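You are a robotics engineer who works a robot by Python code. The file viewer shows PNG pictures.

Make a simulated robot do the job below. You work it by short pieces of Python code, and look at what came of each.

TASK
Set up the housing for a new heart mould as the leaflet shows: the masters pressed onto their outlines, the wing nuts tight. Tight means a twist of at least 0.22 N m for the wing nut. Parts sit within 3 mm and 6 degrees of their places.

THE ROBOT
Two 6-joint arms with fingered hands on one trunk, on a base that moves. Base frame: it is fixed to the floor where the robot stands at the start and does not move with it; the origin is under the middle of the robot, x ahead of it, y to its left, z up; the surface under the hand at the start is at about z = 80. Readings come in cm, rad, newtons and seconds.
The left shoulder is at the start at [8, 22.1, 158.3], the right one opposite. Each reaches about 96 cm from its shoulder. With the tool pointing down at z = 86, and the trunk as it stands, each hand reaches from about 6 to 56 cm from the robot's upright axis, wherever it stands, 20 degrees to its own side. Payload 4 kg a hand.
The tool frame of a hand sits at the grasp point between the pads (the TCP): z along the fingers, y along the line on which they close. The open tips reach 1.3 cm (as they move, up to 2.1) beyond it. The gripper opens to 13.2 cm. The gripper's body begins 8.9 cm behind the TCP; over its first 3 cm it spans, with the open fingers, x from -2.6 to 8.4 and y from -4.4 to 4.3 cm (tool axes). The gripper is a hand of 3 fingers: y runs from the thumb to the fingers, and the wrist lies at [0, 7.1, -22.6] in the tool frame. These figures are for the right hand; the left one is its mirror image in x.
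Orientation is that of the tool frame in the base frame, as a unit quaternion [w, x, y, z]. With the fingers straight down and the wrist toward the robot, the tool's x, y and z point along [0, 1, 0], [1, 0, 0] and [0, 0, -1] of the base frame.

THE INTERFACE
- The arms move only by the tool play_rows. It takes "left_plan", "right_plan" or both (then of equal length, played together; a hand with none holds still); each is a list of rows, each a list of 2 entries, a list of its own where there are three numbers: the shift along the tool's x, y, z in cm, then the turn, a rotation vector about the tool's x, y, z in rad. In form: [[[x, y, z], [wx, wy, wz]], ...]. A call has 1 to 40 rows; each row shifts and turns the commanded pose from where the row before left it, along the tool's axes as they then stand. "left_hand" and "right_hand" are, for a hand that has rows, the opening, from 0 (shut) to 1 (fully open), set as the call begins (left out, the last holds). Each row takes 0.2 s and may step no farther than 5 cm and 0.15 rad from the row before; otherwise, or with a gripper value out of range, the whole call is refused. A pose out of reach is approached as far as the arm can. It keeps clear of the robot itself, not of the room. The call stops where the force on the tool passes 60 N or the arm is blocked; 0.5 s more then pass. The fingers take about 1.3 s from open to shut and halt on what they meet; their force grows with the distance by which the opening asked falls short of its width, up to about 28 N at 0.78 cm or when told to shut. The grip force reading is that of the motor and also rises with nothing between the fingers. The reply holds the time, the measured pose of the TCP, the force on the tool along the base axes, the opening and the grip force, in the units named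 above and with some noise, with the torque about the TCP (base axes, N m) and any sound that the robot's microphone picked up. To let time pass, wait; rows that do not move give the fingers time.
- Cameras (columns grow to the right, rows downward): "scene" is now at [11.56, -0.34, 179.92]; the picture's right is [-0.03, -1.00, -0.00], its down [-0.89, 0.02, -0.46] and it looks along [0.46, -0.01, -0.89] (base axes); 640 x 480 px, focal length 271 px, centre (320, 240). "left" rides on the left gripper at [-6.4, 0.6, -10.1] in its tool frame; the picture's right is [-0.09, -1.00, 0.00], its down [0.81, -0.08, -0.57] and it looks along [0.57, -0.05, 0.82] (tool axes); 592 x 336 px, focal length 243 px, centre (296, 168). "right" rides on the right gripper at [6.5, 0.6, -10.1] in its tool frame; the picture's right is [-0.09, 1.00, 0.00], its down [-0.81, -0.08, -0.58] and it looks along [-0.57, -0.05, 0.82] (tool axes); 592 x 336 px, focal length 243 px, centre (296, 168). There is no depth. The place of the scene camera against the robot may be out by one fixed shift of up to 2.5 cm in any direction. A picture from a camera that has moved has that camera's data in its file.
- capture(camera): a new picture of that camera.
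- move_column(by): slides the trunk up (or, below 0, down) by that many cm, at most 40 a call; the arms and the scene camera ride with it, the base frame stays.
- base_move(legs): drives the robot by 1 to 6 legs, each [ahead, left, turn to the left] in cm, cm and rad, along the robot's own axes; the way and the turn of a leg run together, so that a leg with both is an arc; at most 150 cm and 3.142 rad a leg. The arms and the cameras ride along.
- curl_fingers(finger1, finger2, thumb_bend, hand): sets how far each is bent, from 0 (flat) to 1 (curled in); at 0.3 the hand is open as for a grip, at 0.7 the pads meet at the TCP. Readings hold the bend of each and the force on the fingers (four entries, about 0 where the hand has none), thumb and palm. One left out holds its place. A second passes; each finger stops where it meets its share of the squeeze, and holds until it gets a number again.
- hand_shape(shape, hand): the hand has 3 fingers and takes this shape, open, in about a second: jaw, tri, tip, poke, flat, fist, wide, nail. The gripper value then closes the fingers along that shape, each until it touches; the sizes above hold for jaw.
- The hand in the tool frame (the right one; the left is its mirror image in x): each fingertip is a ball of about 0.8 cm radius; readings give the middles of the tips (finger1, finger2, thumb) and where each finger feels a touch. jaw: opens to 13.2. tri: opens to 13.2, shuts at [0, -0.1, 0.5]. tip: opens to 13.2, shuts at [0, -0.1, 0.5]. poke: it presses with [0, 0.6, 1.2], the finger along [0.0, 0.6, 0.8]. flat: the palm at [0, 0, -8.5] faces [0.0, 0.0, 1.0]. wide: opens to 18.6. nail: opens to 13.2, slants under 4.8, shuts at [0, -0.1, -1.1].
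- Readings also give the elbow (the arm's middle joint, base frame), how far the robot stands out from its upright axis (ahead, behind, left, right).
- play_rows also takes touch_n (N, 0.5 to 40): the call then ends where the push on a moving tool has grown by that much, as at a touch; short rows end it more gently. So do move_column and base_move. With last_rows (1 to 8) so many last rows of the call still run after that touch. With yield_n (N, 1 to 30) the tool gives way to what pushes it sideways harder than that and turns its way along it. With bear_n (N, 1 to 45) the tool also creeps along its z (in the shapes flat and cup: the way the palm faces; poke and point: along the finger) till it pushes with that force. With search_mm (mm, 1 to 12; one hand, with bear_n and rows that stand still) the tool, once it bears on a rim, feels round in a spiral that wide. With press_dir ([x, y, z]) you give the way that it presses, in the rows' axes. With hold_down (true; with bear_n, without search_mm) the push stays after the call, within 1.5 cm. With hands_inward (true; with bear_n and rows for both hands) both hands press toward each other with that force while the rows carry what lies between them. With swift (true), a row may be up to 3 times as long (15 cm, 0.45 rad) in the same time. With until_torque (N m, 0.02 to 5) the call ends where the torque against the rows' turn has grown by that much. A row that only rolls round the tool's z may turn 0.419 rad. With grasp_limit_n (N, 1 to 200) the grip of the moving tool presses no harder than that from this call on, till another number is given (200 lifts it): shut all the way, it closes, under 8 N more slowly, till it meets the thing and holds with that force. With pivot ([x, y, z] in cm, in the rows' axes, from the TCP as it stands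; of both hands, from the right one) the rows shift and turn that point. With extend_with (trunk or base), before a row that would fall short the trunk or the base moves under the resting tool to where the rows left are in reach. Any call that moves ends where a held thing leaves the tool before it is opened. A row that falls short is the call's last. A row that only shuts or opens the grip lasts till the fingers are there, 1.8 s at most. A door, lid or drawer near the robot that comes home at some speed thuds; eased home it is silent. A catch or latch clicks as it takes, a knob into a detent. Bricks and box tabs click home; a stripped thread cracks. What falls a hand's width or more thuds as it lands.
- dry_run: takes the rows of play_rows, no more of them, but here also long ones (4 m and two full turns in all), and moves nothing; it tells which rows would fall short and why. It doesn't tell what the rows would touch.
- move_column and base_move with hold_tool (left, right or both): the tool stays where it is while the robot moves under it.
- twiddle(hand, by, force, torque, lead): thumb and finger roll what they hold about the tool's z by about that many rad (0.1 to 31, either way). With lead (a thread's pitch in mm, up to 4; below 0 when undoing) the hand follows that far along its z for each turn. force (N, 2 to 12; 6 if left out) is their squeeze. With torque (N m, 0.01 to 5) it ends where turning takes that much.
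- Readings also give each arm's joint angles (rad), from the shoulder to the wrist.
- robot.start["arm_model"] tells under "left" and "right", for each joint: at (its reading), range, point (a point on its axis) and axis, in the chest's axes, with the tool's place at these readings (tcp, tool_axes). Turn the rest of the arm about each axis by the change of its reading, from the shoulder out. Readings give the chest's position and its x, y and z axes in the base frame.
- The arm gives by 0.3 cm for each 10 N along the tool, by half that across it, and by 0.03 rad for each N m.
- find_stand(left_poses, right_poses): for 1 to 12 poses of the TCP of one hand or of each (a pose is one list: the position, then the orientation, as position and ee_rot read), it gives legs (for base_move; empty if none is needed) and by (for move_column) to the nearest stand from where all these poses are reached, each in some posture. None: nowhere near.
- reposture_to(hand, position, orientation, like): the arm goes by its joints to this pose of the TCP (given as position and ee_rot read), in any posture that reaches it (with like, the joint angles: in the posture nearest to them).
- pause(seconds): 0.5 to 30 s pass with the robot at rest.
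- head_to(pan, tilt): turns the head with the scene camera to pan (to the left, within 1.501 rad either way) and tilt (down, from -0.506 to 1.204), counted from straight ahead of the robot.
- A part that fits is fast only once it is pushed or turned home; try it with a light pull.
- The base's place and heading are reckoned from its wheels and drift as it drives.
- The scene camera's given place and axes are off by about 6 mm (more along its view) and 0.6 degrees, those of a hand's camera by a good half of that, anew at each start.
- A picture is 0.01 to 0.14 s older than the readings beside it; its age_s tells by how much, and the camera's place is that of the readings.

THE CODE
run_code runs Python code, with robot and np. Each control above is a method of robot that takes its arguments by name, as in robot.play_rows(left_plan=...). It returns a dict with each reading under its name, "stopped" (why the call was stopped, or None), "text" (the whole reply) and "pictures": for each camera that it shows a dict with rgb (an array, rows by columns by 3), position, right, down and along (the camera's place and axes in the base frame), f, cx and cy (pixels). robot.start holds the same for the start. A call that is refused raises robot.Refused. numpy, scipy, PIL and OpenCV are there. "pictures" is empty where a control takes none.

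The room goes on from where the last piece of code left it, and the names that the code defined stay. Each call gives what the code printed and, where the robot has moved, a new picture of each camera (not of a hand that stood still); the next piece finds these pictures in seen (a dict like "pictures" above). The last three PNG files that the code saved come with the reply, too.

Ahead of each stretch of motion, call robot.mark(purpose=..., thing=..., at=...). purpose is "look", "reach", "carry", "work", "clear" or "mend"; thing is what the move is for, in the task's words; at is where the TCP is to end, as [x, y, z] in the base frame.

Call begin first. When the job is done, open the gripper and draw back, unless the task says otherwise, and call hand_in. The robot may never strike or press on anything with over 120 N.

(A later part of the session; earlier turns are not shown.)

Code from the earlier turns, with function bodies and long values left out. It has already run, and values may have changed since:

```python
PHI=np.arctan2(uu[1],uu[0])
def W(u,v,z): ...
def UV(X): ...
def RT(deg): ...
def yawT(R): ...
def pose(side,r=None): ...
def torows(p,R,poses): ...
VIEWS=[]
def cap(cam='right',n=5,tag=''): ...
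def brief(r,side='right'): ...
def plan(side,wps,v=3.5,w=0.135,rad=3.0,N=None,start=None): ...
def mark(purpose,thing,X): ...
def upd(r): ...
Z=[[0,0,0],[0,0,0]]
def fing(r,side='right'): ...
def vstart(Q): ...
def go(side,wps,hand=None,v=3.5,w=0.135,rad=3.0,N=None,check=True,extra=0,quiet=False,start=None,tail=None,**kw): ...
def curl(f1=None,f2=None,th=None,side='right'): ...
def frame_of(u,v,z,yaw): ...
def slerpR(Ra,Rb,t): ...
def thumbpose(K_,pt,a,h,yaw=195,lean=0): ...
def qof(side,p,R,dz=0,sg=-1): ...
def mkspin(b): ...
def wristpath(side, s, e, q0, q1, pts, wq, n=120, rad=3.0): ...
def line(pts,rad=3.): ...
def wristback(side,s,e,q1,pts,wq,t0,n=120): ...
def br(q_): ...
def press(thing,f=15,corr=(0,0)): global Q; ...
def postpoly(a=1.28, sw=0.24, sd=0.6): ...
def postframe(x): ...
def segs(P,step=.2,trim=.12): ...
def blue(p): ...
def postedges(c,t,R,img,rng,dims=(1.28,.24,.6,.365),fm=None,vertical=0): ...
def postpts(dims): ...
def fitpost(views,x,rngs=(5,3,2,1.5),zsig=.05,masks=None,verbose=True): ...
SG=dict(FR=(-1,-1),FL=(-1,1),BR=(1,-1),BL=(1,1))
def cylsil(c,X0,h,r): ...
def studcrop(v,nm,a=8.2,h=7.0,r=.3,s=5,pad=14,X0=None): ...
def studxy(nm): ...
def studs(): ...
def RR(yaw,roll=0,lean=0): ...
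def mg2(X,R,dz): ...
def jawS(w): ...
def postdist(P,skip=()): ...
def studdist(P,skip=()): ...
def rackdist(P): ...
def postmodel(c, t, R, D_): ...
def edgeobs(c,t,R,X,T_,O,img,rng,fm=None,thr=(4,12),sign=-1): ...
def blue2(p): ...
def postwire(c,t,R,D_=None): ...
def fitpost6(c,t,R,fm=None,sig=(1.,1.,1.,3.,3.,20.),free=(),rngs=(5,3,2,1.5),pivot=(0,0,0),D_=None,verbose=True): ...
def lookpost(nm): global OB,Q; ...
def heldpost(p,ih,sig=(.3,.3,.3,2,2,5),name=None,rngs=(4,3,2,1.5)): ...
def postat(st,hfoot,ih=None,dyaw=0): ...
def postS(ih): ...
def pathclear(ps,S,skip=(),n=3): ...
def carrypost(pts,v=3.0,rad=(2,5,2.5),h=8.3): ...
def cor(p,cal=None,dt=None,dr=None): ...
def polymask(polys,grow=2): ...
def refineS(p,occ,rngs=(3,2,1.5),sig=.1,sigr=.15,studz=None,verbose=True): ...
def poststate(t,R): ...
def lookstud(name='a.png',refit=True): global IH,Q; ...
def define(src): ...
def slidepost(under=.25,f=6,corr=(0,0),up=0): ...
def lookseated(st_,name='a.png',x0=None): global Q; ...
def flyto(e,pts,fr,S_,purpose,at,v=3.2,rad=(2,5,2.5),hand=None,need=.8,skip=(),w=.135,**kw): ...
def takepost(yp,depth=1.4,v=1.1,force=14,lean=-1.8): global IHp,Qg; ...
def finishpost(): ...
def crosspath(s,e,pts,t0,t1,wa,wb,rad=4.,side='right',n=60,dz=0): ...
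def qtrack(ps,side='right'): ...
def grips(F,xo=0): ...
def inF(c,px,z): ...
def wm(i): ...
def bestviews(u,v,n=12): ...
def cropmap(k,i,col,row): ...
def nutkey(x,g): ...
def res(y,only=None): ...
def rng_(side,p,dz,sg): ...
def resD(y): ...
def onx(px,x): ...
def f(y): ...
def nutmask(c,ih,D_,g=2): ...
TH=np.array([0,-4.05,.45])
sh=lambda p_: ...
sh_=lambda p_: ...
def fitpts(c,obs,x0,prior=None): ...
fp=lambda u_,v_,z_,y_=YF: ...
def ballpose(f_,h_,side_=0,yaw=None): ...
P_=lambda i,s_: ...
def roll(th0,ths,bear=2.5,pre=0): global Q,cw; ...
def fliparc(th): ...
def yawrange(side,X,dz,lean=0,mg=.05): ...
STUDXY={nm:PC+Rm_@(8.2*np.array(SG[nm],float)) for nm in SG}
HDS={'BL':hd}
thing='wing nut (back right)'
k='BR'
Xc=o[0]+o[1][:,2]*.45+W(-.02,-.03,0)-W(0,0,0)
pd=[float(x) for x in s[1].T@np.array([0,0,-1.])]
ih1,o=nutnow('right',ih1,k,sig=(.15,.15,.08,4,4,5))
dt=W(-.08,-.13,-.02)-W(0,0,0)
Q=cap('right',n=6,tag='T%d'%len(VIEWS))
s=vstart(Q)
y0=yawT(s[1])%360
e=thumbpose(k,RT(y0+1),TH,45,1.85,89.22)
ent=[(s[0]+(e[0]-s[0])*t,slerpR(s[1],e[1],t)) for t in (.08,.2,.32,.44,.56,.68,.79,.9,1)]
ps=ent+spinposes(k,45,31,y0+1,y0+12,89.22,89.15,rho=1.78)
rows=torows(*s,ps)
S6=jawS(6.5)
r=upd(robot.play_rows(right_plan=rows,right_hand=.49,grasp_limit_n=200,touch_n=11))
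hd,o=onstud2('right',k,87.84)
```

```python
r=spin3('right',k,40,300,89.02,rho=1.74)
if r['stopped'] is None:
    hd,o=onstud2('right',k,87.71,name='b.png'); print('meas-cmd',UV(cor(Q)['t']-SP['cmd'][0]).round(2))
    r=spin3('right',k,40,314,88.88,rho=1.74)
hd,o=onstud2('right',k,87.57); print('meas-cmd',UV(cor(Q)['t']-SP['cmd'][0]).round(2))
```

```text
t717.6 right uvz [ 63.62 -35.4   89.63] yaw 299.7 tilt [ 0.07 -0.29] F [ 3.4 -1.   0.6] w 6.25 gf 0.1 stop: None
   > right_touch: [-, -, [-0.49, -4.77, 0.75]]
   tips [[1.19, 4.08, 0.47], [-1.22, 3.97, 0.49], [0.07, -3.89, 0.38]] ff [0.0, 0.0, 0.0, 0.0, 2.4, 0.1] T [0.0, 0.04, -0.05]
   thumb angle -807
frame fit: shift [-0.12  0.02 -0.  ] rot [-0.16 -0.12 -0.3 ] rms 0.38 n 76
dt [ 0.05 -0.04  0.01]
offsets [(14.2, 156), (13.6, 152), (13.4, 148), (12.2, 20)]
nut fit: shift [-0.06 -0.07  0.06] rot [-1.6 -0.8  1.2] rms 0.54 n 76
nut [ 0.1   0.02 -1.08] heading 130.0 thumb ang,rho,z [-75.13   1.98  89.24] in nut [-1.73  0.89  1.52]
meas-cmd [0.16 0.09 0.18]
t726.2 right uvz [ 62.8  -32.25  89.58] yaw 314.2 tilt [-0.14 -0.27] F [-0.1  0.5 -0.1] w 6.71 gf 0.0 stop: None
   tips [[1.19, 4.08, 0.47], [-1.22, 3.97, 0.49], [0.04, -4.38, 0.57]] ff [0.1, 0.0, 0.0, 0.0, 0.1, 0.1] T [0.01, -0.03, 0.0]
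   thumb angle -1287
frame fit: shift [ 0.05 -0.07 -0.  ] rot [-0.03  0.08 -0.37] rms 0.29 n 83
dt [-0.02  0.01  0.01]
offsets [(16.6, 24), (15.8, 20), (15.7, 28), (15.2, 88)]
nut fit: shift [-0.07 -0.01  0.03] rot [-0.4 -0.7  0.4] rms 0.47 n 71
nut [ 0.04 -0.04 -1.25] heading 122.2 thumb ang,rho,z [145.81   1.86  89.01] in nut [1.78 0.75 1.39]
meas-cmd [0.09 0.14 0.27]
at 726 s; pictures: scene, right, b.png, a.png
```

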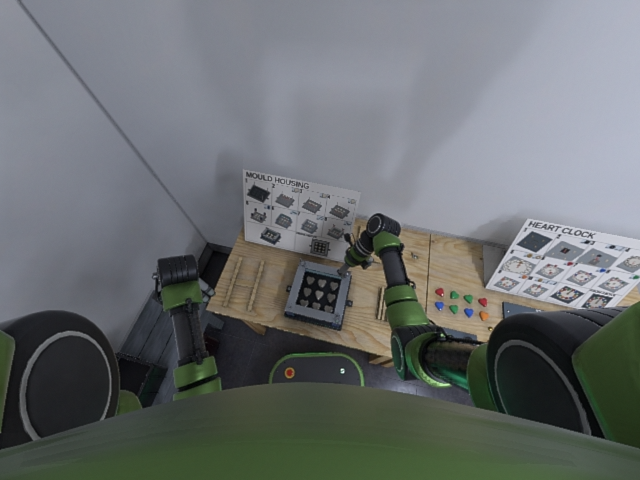

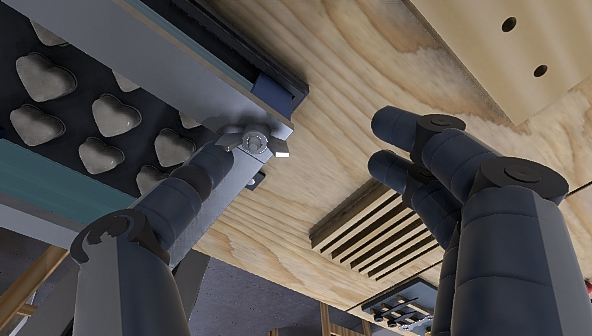

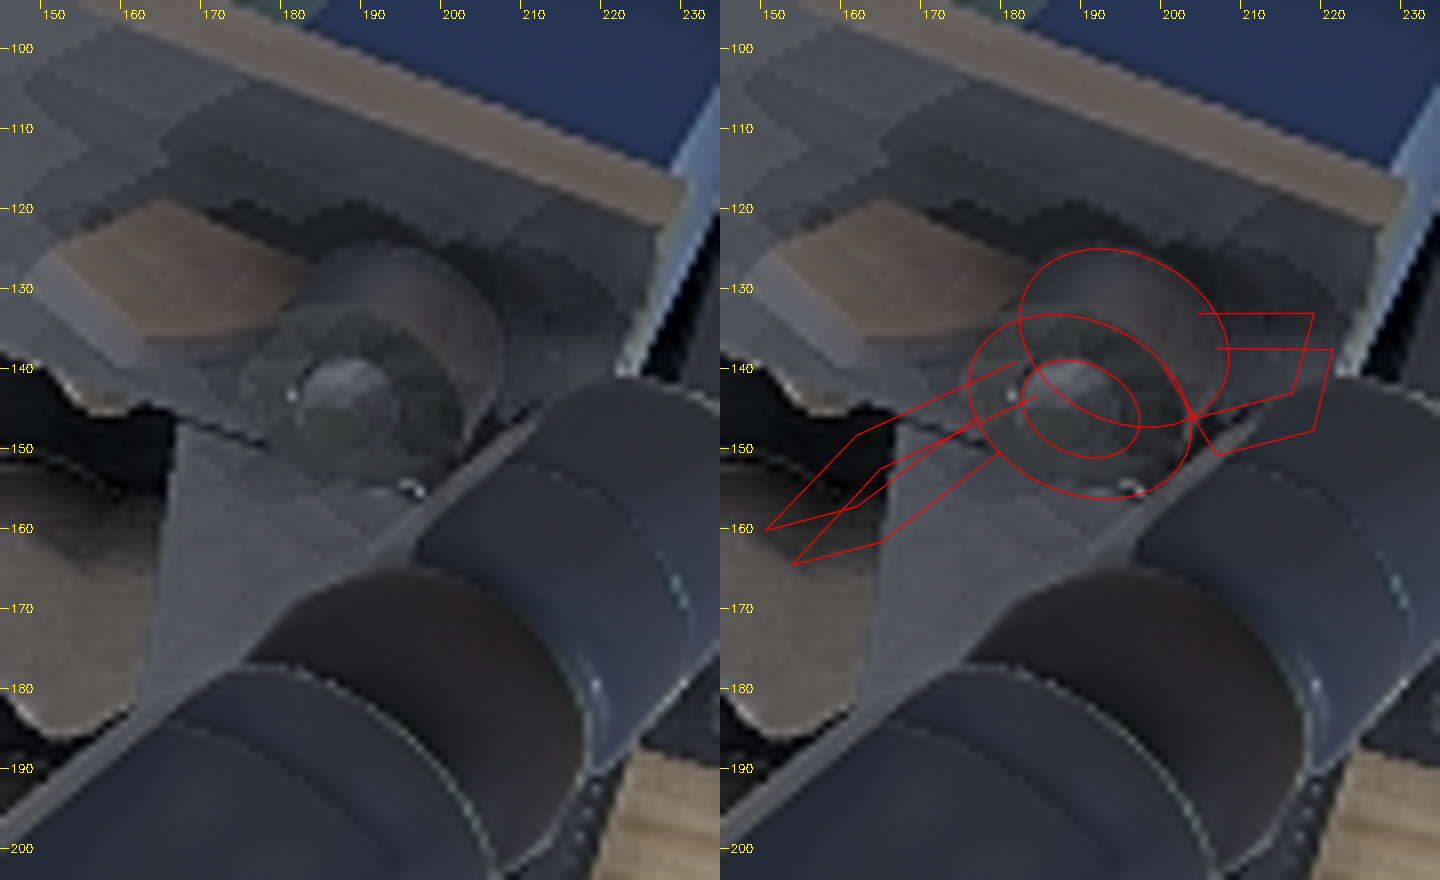

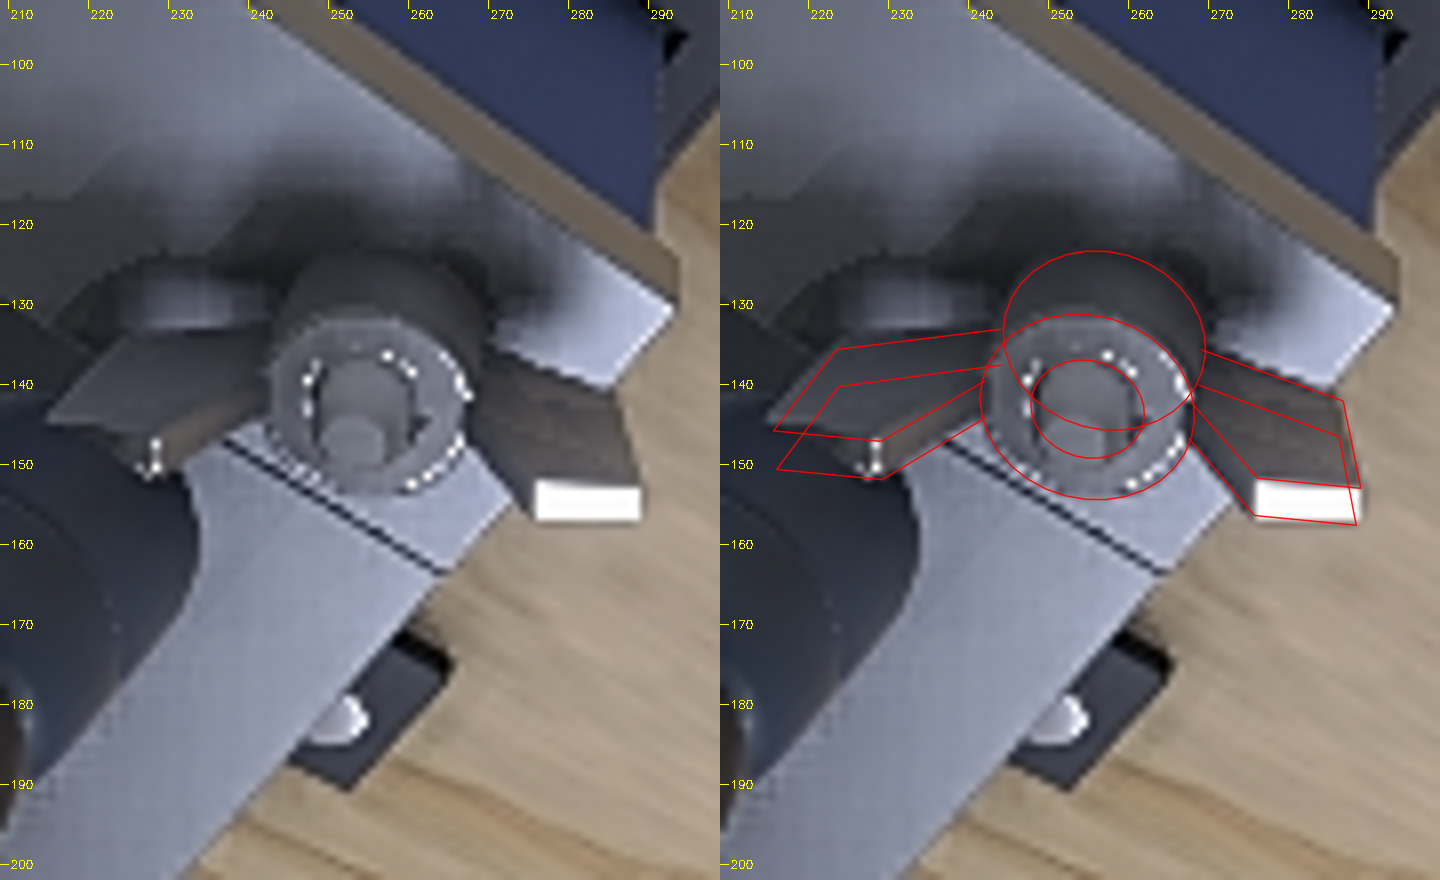

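```python
r=spin3('right',k,33,324,88.66,rho=1.7,touch=9,dc=(-.04,-.1))
hd,o=onstud2('right',k,87.49); twist('right',k,r)
```

```text
t731.2 right uvz [ 65.05 -34.51  89.52] yaw 319.6 tilt [ 0.45 -0.12] F [ 5.2 -1.6 -1. ] w 6.4 gf 0.0 stop: stopped in row 22 (right hand): the force on the tool changed by as much as was asked; the commanded pose now lies on the row's line, as far along as the tool got
   > right_touch: [-, -, [-0.54, -4.88, 0.56]]
   > stopped in row 22 (right hand): the force on the tool changed by as much as was asked; the commanded pose now lies on the row's line, as far along as the tool got
   tips [[1.19, 4.08, 0.47], [-1.22, 3.97, 0.49], [0.04, -4.09, 0.4]] ff [0.2, 0.1, 0.1, 0.0, 4.7, 0.1] T [0.0, -0.03, -0.09]
   thumb angle -1683
frame fit: shift [-0.09  0.14 -0.  ] rot [-0.14  0.01 -0.14] rms 0.29 n 81
dt [ 0.06 -0.13  0.02]
offsets [(12.4, 172), (11.7, 160), (11.7, 168), (11.6, 156)]
nut fit: shift [ 0.03  0.02 -0.01] rot [-0.1 -0.3  0.4] rms 0.55 n 65
nut [-0.03  0.02 -1.37] heading 120.2 thumb ang,rho,z [-68.26   1.98  89.11] in nut [-1.98  0.27  1.64]
F [ 5.2 -1.6 -1. ] contact r 1.78 ang -98 z 88.95 twist 0.095 (ball 0.084)
at 731 s; pictures: scene, right, a.png
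```

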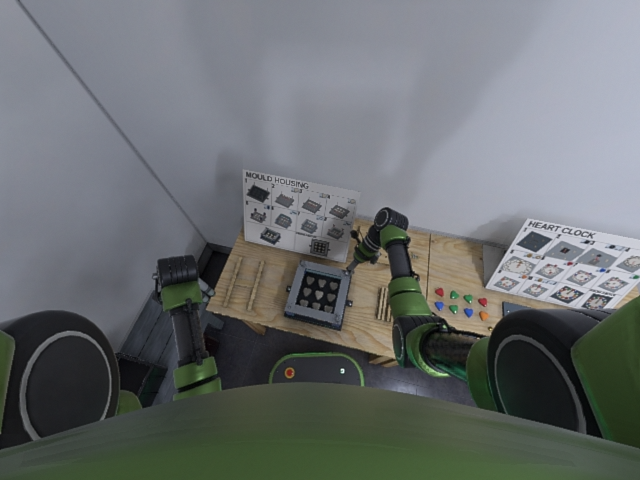

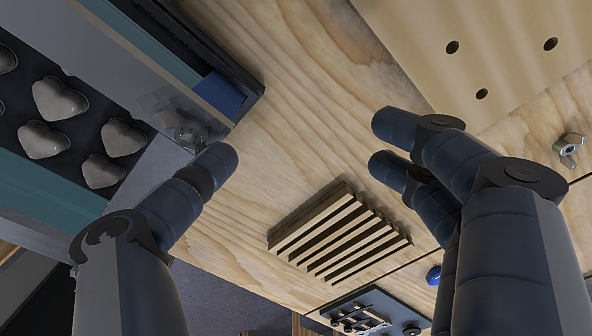

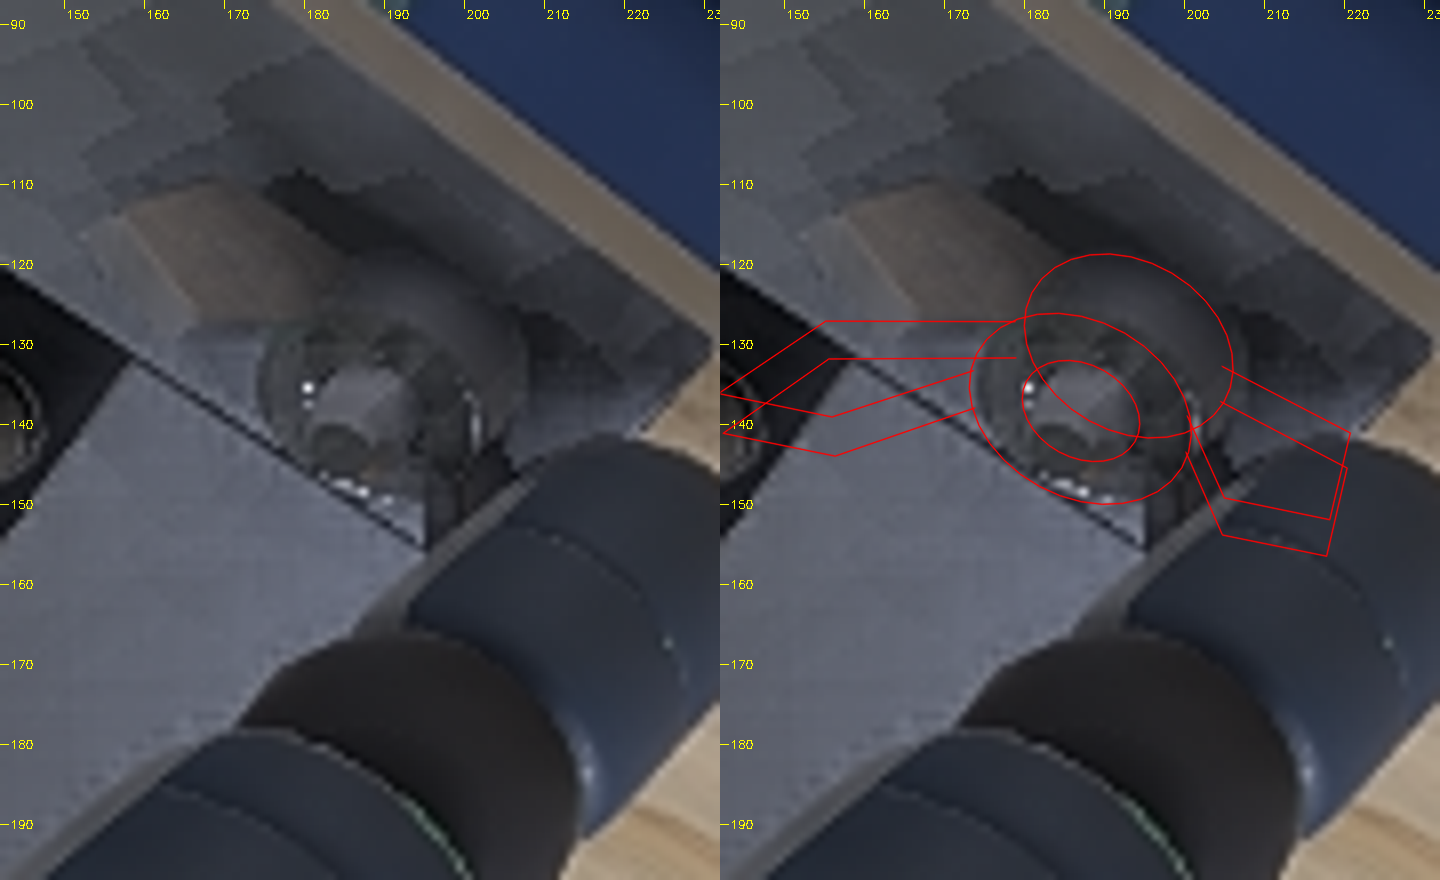

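```python
hd,ihn=nutlook('right',k,82); HD=hd
Q['dt']=W(-.02,-.06,0)-W(0,0,0); s=vstart(Q)
e=spanpose('right',k,HD,325,88.74,slack=12); print(yawT(e[1])%360)
wps=[(s[0]+W(.25,0,.3)-W(0,0,0),s[1]),(s[0]+W(.2,0,1.7)-W(0,0,0),s[1]),(e[0]+[0,0,2.0],slerpR(s[1],e[1],.7)),(e[0]+[0,0,.15],e[1])]
_,ps,rows=plan('right',wps,v=1.2,w=.08,rad=.8,start=s); ps=ps+[e]; rows=torows(*s,ps)
print(len(rows),robot.dry_run(right_plan=rows)['text'][:30]); print(qtrack(ps,'right')[:,7].round(2))
o=frame_of(*UV(studtop(k))[:2],87.49,np.radians(HD))
for i,(p_,R_) in enumerate(ps):
    T=np.array([[-1.2,2.1,.5],[1.2,2.1,.5],[0,-2.2,.4]]); print(i,(((p_+T@R_.T)-o[0])@o[1]).round(1).tolist())
print(pathclear(ps,jawS(2.7),skip=('BR',)),min(houseclear(ps,jawS(2.7))))
```

```text
frame fit: shift [-0.02 -0.01 -0.  ] rot [-0.13  0.03 -0.14] rms 0.29 n 81
dt [ 0.07 -0.13  0.03]
nut fit: shift [-0.03  0.04  0.  ] rot [-0.  -0.1  1.4] rms 0.53 n 69
nut [-0.04 -0.02 -1.36] heading 83.4 in tool [ 0.91 -5.87  2.02] wing dir 146.2 tips in nut [[-5.31, -8.41, 1.63], [-7.25, -6.98, 1.61], [-1.72, -0.98, 1.64]]
327.44712296138334
11 every row is in reach
right fi
[0.16 0.13 0.13 0.13 0.14 0.14 0.15 0.16 0.17 0.18 0.18]
0 [[-6.1, -5.5, 2.0], [-4.1, -6.8, 2.0], [-2.7, -2.6, 2.1]]
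1 [[-6.0, -5.4, 3.0], [-4.0, -6.7, 3.1], [-2.6, -2.5, 3.1]]
2 [[-5.2, -4.7, 3.2], [-3.2, -6.0, 3.2], [-1.9, -1.8, 3.3]]
3 [[-4.4, -4.0, 3.2], [-2.4, -5.3, 3.2], [-1.1, -1.0, 3.3]]
4 [[-3.6, -3.3, 3.2], [-1.5, -4.6, 3.2], [-0.4, -0.3, 3.3]]
5 [[-2.8, -2.6, 3.2], [-0.7, -3.8, 3.2], [0.4, 0.5, 3.3]]
6 [[-2.0, -2.0, 3.2], [0.1, -3.1, 3.2], [1.1, 1.2, 3.3]]
7 [[-1.5, -1.6, 2.4], [0.6, -2.7, 2.4], [1.5, 1.7, 2.5]]
8 [[-1.5, -1.6, 1.7], [0.7, -2.7, 1.7], [1.5, 1.7, 1.8]]
9 [[-1.5, -1.7, 1.3], [0.7, -2.7, 1.3], [1.5, 1.7, 1.4]]
10 [[-1.5, -1.7, 1.2], [0.7, -2.7, 1.2], [1.5, 1.7, 1.3]]
[ 0.9  1.2  7.6 10.2] 0.5
at 731 s; pictures: scene, a.png
```

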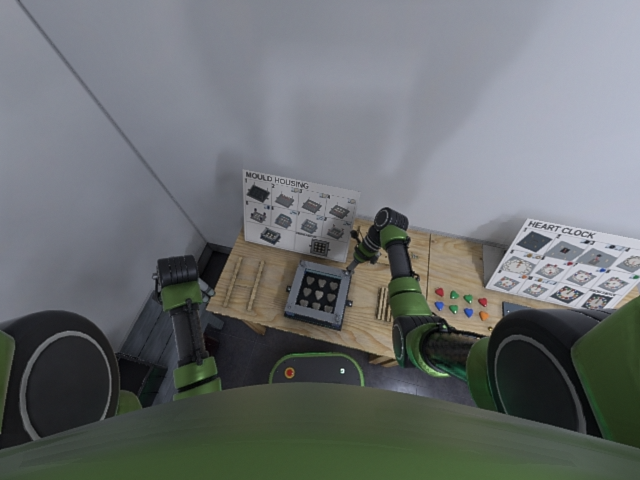

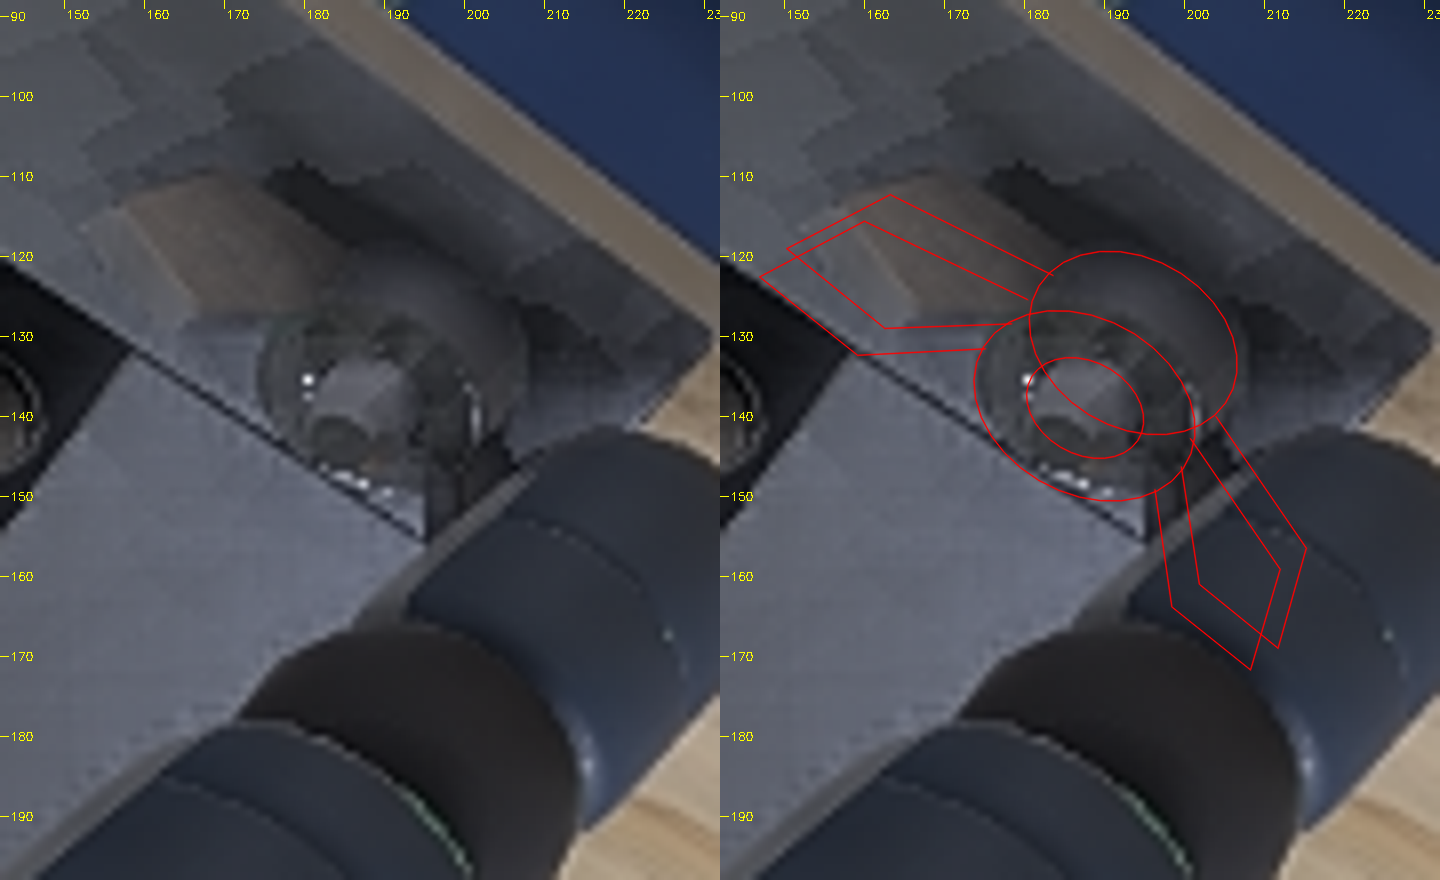

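```python
HD=76; e=spanpose('right',k,HD,325,88.74,slack=14); print(yawT(e[1])%360)
wps=[(s[0]+W(.1,0,.3)-W(0,0,0),s[1]),(s[0]+W(.1,0,1.7)-W(0,0,0),s[1]),(e[0]+[0,0,2.0],slerpR(s[1],e[1],.7)),(e[0]+[0,0,.15],e[1])]
_,ps,rows=plan('right',wps,v=1.2,w=.08,rad=.8,start=s); ps=ps+[e]; rows=torows(*s,ps)
assert 'every row is in reach' in robot.dry_run(right_plan=rows)['text']
mark('reach',thing,e[0])
r=upd(robot.play_rows(right_plan=rows,right_hand=.2,touch_n=9)); brief(r,'right'); fing(r,'right')
hd,ihn=nutlook('right',k,HD)
```

```text
322.0
t735.5 right uvz [ 61.52 -29.81  88.98] yaw 322.7 tilt [-0.39 -0.12] F [-1.1 -0.   0.2] w 2.56 gf 0.1 stop: None
   tips [[1.23, 2.14, 0.52], [-1.13, 2.08, 0.53], [-0.02, -2.2, 0.42]] ff [0.0, 0.0, 0.0, 0.0, 0.1, 0.0] T [-0.01, -0.05, 0.03]
frame fit: shift [ 0.04  0.1  -0.01] rot [-0.09 -0.2  -0.36] rms 0.32 n 80
dt [-0.05 -0.16  0.01]
nut fit: shift [-0.03 -0.07 -0.01] rot [ 0.1 -0.5 -2.5] rms 0.43 n 81
nut [ 0.06 -0.04 -1.37] heading 73.5 in tool [-0.21  0.04  1.51] wing dir 159.2 tips in nut [[0.61, -2.48, 0.97], [-1.57, -1.59, 0.99], [0.99, 2.02, 1.08]]
at 736 s; pictures: scene, right, a.png
```

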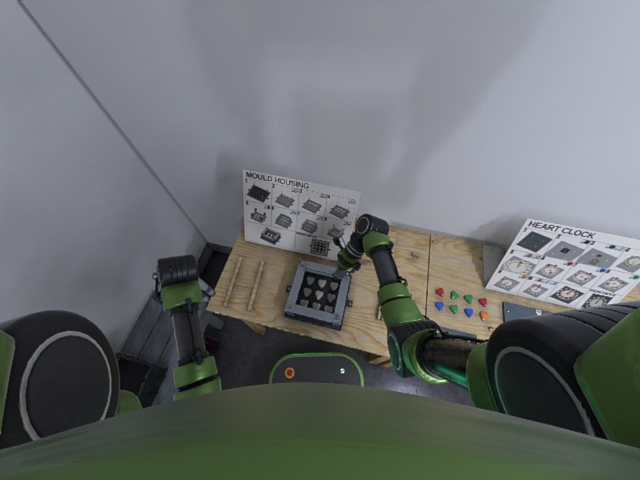

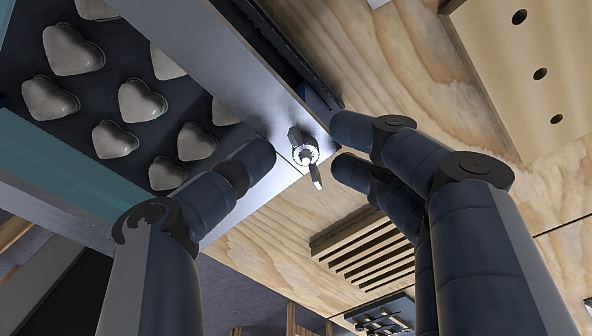

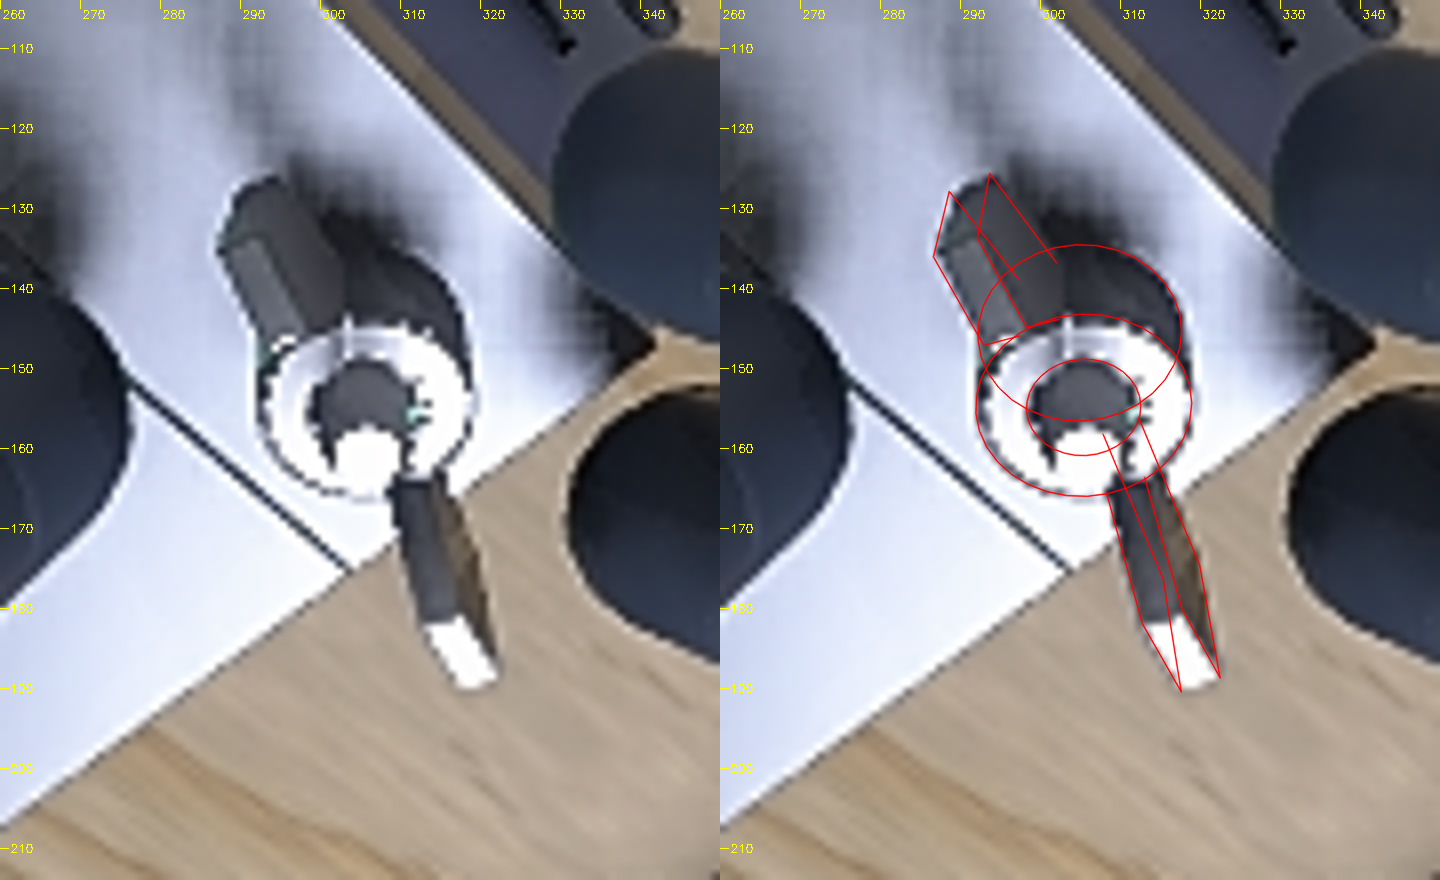

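```python
PA=[-.6,-.03,.43]; w4=float(np.radians(4))
mark('work',thing,spanpose('right',k,0,235,88.7,slack=0)[0])
r=upd(robot.play_rows(right_plan=[[[.22,.04,-.1],[0,0,w4/2]],[[.15,.03,0],[0,0,w4/2]]],pivot=PA)); brief(r,'right')
hd,ihn=nutlook('right',k,hd,name='b.png')
dx=np.clip(ihn[0][:2]-PA[:2],-.2,.2)
rows=[[[float(dx[0]),float(dx[1]),0],[0,0,w4]]]+[[[0,0,0],[0,0,w4]]]*23
t=robot.dry_run(right_plan=rows,pivot=PA)['text']; print(t[:60]); assert 'every row is in reach' in t
r=upd(robot.play_rows(right_plan=rows+[Z]*2,right_hand=.06,pivot=PA,until_torque=.35)); brief(r,'right'); fing(r,'right')
yw=yawT(pose('right')[1])%360
hd,ihn=nutlook('right',k,yw+128-360); twist2('right',k,r)
```

```text
t736.4 right uvz [ 61.79 -29.55  89.23] yaw 318.6 tilt [-0.45 -0.21] F [-0.2 -0.5 -0.9] w 2.56 gf 0.0 stop: None
frame fit: shift [-0.  -0.1  0. ] rot [ 0.05  0.14 -0.43] rms 0.29 n 88
dt [-0.05 -0.06  0.01]
nut fit: shift [-0.04 -0.06  0.  ] rot [-0.5  0.1  0.2] rms 0.45 n 82
nut [ 0.05 -0.06 -1.36] heading 73.7 in tool [-0.67  0.09  1.76] wing dir 154.9 tips in nut [[0.86, -2.68, 1.19], [-1.25, -1.62, 1.21], [1.57, 1.78, 1.36]]
every row is in reach
right fingertips at the last pose, as 
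t743.3 right uvz [ 61.93 -30.41  89.22] yaw 228.4 tilt [-0.3  -0.23] F [ 1.5  1.  -0.9] w 1.13 gf 10.0 stop: stopped in row 25 (right hand): the torque grew by the amount asked; the commanded pose is now the measured one
   > right_touch: [-, [-1.42, 1.14, 0.49], [0.34, -0.78, 0.4]]
   > stopped in row 25 (right hand): the torque grew by the amount asked; the commanded pose is now the measured one
   tips [[1.23, 0.66, 0.17], [-1.24, 1.53, 0.55], [0.06, -1.28, 0.36]] ff [0.1, 7.3, 0.0, 0.1, 8.1, 0.1] T [-0.01, -0.04, 0.19]
frame fit: shift [ 0.12 -0.11 -0.  ] rot [-0.13 -0.11 -0.31] rms 0.22 n 142
dt [-0.18  0.04  0.01]
nut fit: shift [-0.01  0.04 -0.  ] rot [-0.  -0.   1.7] rms 0.49 n 36
nut [-0.    0.04 -1.36] heading -1.9 in tool [-0.53  0.08  1.74] wing dir 140.3 tips in nut [[1.0, -1.56, 1.57], [-1.46, -0.66, 1.2], [1.33, 0.68, 1.37]]
wrist twist 0.198 n 1 sd [0. 0. 0.] [0. 0. 0.] F [ 1.5  1.  -0.9]
at 743 s; pictures: scene, right, b.png, a.png
```

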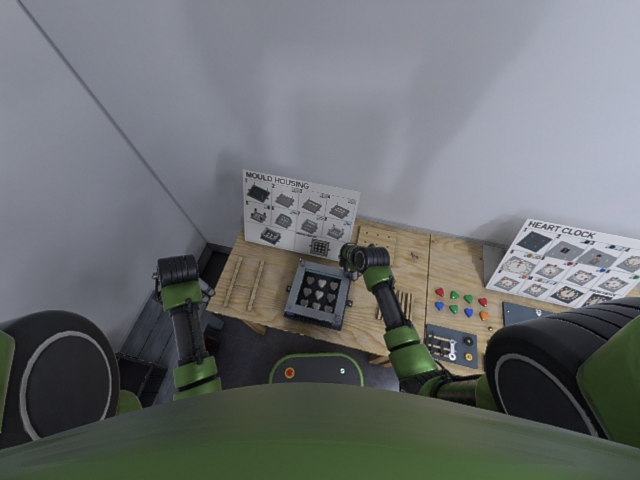

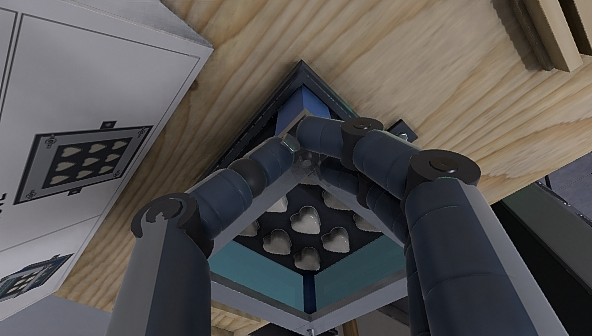

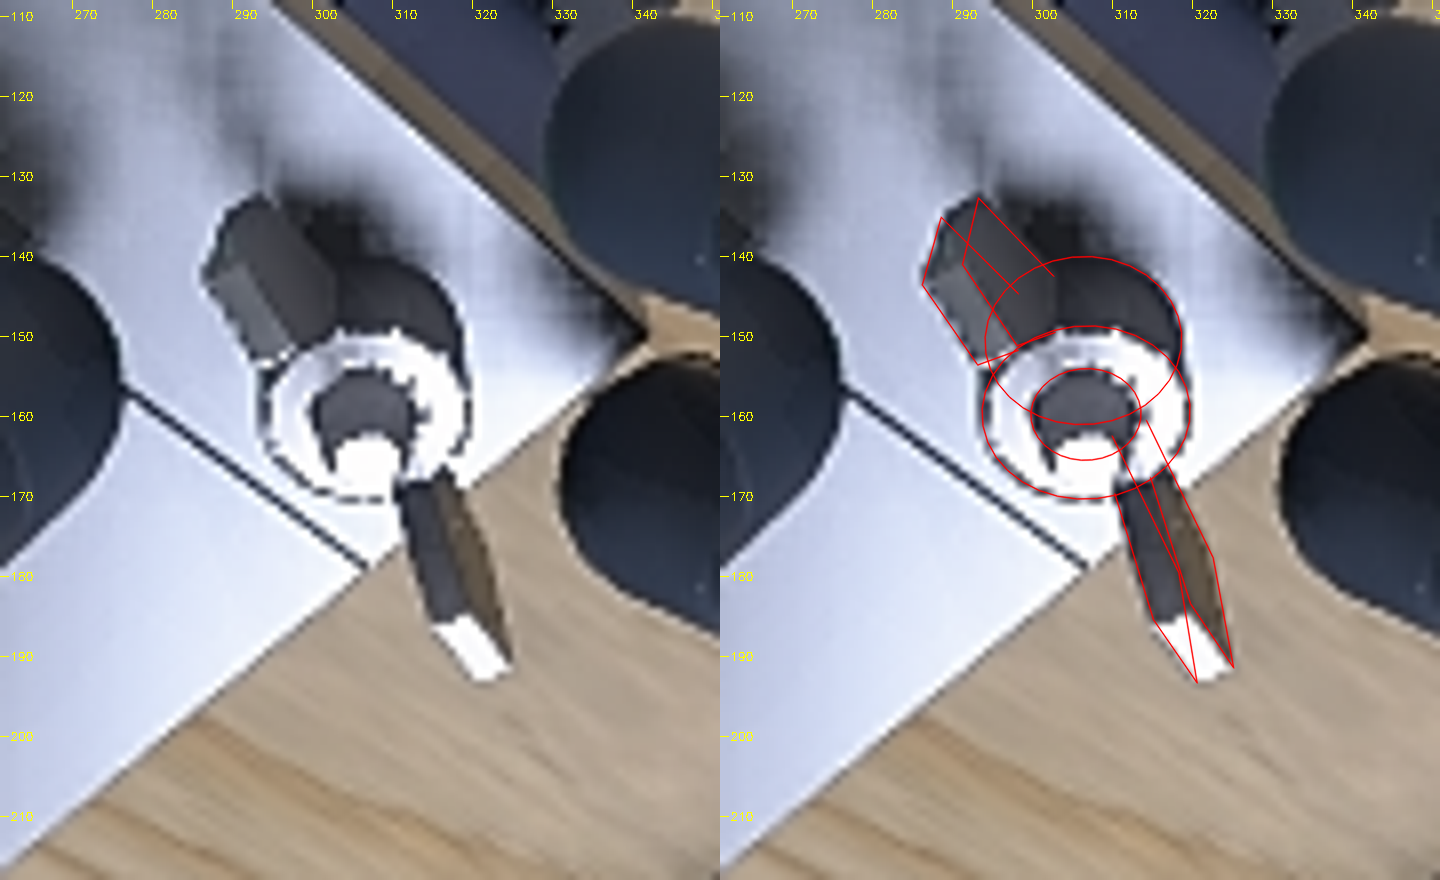

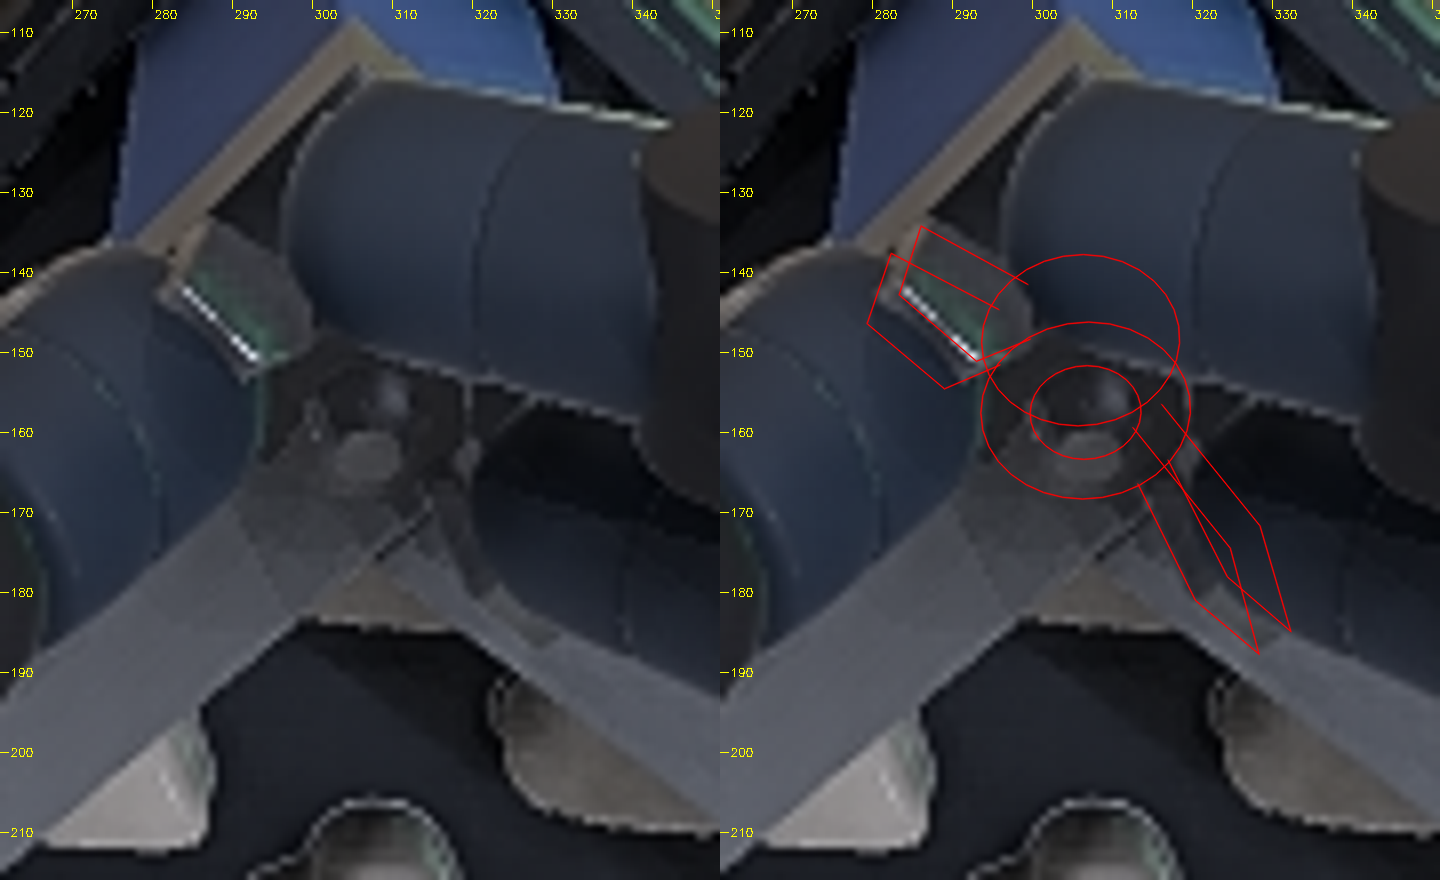

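```python
HDS['BR']=hd
Q['dt']=W(-.12,-.04,0)-W(0,0,0); s=vstart(Q)
ONC=nutframe('C'); ONC=(ONC[0]+W(-.15,.1,0)-W(0,0,0),ONC[1]); pC,RC,yC=pinchpose('right',ONC,190,1,zb=1.3); print(UV(pC).round(2),yC,qof('right',pC,RC),qof('right',pC+[0,0,2.9],RC)[1])
p0=turnposes(s,studtop(k),5,0,1)[0]; pre=[p0,(p0[0]+[0,0,.3],p0[1])]
wps=[(p0[0]+[0,0,3.5],p0[1]),(W(70,-44,93),slerpR(p0[1],RC,.35)),(pC+[0,0,6],slerpR(p0[1],RC,.95)),(pC+[0,0,2.9],RC)]
_,ps,_=plan('right',wps,v=3,w=.1,rad=2.5,start=pre[-1]); ps=pre+ps; rows=torows(*s,ps)
print(len(rows),robot.dry_run(right_plan=rows)['text'][:200]); print(qtrack(ps).round(2)); print(houseclear(ps,jawS(4.2)),pathclear(ps[3:],jawS(4.2)))
print([UV(p).round(1).tolist() for p,R in ps])
```

```text
[ 78.98 -54.03  81.58] 190.3977261179692 (array([ 0.40046187,  0.33367542,  0.        ,  0.7939147 ,  0.30793517,
       -0.57019448,  2.6360512 ]), np.float64(0.3659188023904978)) 0.30690348200308204
16 every row is in reach
right fingertips at the last pose, as now bent (base frame): [[89.8, -33.9, 84.2], [88.0, -32.1, 84.0], [91.0, -32.0, 83.8]]
[[-0.17 -0.15  0.    1.61  0.4  -0.87  2.5   0.5 ]
 [-0.17 -0.15  0.    1.63  0.39 -0.88  2.5   0.5 ]
 [-0.17 -0.16  0.    1.67  0.38 -0.92  2.52  0.48]
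 [-0.12 -0.16  0.    1.73  0.38 -0.98  2.53  0.48]
 [-0.04 -0.15  0.    1.72  0.39 -1.    2.5   0.51]
 [ 0.04 -0.13  0.    1.71  0.41 -1.02  2.47  0.53]
 [ 0.11 -0.11  0.    1.69  0.42 -1.03  2.45  0.55]
 [ 0.18 -0.08  0.    1.66  0.42 -1.05  2.43  0.57]
 [ 0.24 -0.05  0.    1.62  0.42 -1.05  2.43  0.57]
 [ 0.28 -0.01  0.    1.55  0.4  -1.02  2.46  0.54]
 [ 0.31  0.04  0.    1.46  0.37 -0.97  2.5   0.5 ]
 [ 0.35  0.1   0.    1.37  0.34 -0.92  2.56  0.45]
 [ 0.38  0.16  0.    1.26  0.3  -0.87  2.61  0.39]
 [ 0.4   0.23  0.    1.13  0.27 -0.8   2.67  0.33]
 [ 0.4   0.26  0.    1.02  0.26 -0.72  2.69  0.31]
 [ 0.4   0.28  0.    0.98  0.26 -0.69  2.7   0.31]]
[0.7, 1.3, 2.9, 4.7, 5.7, 7.6, 10.0, 12.5, 14.6, 16.6, 18.6, 20.7, 22.8, 24.1, 24.0] [4.1 5.4 8.1 9.9]
[[61.8, -30.4, 89.2], [61.8, -30.4, 89.5], [61.8, -30.4, 90.9], [62.8, -31.9, 92.7], [64.2, -34.4, 92.8], [65.7, -36.8, 92.9], [67.1, -39.2, 92.9], [68.6, -41.6, 93.0], [70.1, -44.0, 92.7], [71.9, -46.1, 91.9], [73.6, -48.0, 90.8], [75.4, -50.0, 89.8], [77.1, -52.0, 88.7], [78.7, -53.7, 87.2], [79.0, -54.0, 85.3], [79.0, -54.0, 84.5]]
at 743 s; pictures: scene
```

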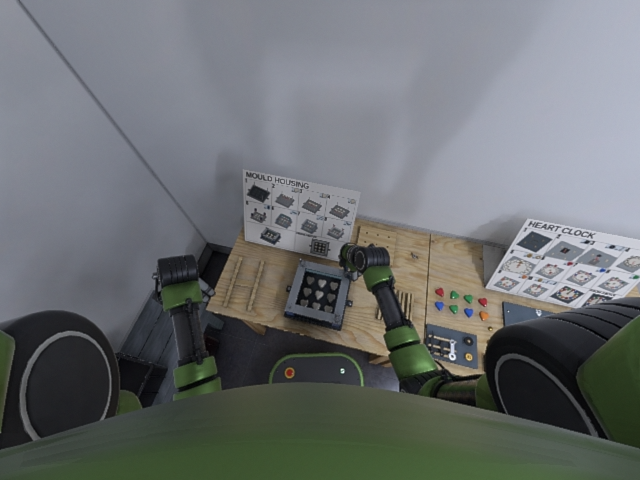

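```python
ps=pre+[(p0[0]+[0,0,h_],p0[1]) for h_ in (1.5,3.0)]
mark('clear',thing,ps[-1][0])
r=upd(robot.play_rows(right_plan=torows(*s,ps),right_hand=.32)); brief(r,'right')
hd,ihn=nutlook('right',k,-2,sz=.2,name='b.png'); HDS['BR']=hd
thing='wing nut (front left)'; k='FL'
Q['dt']=W(-.13,-.05,-.1)-W(0,0,0); s=vstart(Q)
wps=[(W(70,-44,93),slerpR(s[1],RC,.35)),(pC+[0,0,6],slerpR(s[1],RC,.95)),(pC+[0,0,2.9],RC)]
mark('reach',thing,pC)
r=go('right',wps,v=3,w=.1,rad=3,start=s)
dt=Q['dt']; Q=cap('right',n=8,tag='P%d'%len(VIEWS)); Q['dt']=dt; c=cor(Q)
ON=fitnut(c,*ONC,fm=ownmask('right',1),sig=(.4,.4,.02,.1,.1,5),rngs=(4,3,2,1.5,1.2)); print(UV(ON[0]).round(2),np.degrees(np.arctan2(ON[1][1,0],ON[1][0,0])-PHI)); nutpic(Q,c,ON,'a.png',h=40)
```

```text
t744.7 right uvz [ 61.88 -30.52  92.24] yaw 232.6 tilt [-0.57 -0.14] F [-0.3  0.8 -0.7] w 4.15 gf 0.1 stop: None
frame fit: shift [ 0.05 -0.03 -0.1 ] rot [-0.01  0.05 -0.29] rms 0.25 n 194
dt [-0.17 -0.02  0.1 ]
nut fit: shift [-0.    0.02  0.  ] rot [ 0.1 -0.2 -0.3] rms 0.41 n 83
nut [ 0.    0.02 -1.36] heading -2.3 in tool [-0.56 -0.13  4.85] wing dir 144.9 tips in nut [[-0.25, -3.41, 4.34], [-2.2, -2.1, 4.37], [2.18, 2.06, 4.43]]
t748.7 right uvz [ 79.37 -53.72  84.58] yaw 190.9 tilt [-5.35 -0.99] F [ 0.4  0.1 -0.6] w 4.22 gf 0.0 stop: None
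nut fit: shift [0.08 0.05 0.  ] rot [ 0.  0. -1.] rms 0.49 n 84
[ 78.29 -54.77  80.  ] -117.07018772557387
at 749 s; pictures: scene, right, b.png, a.png
```

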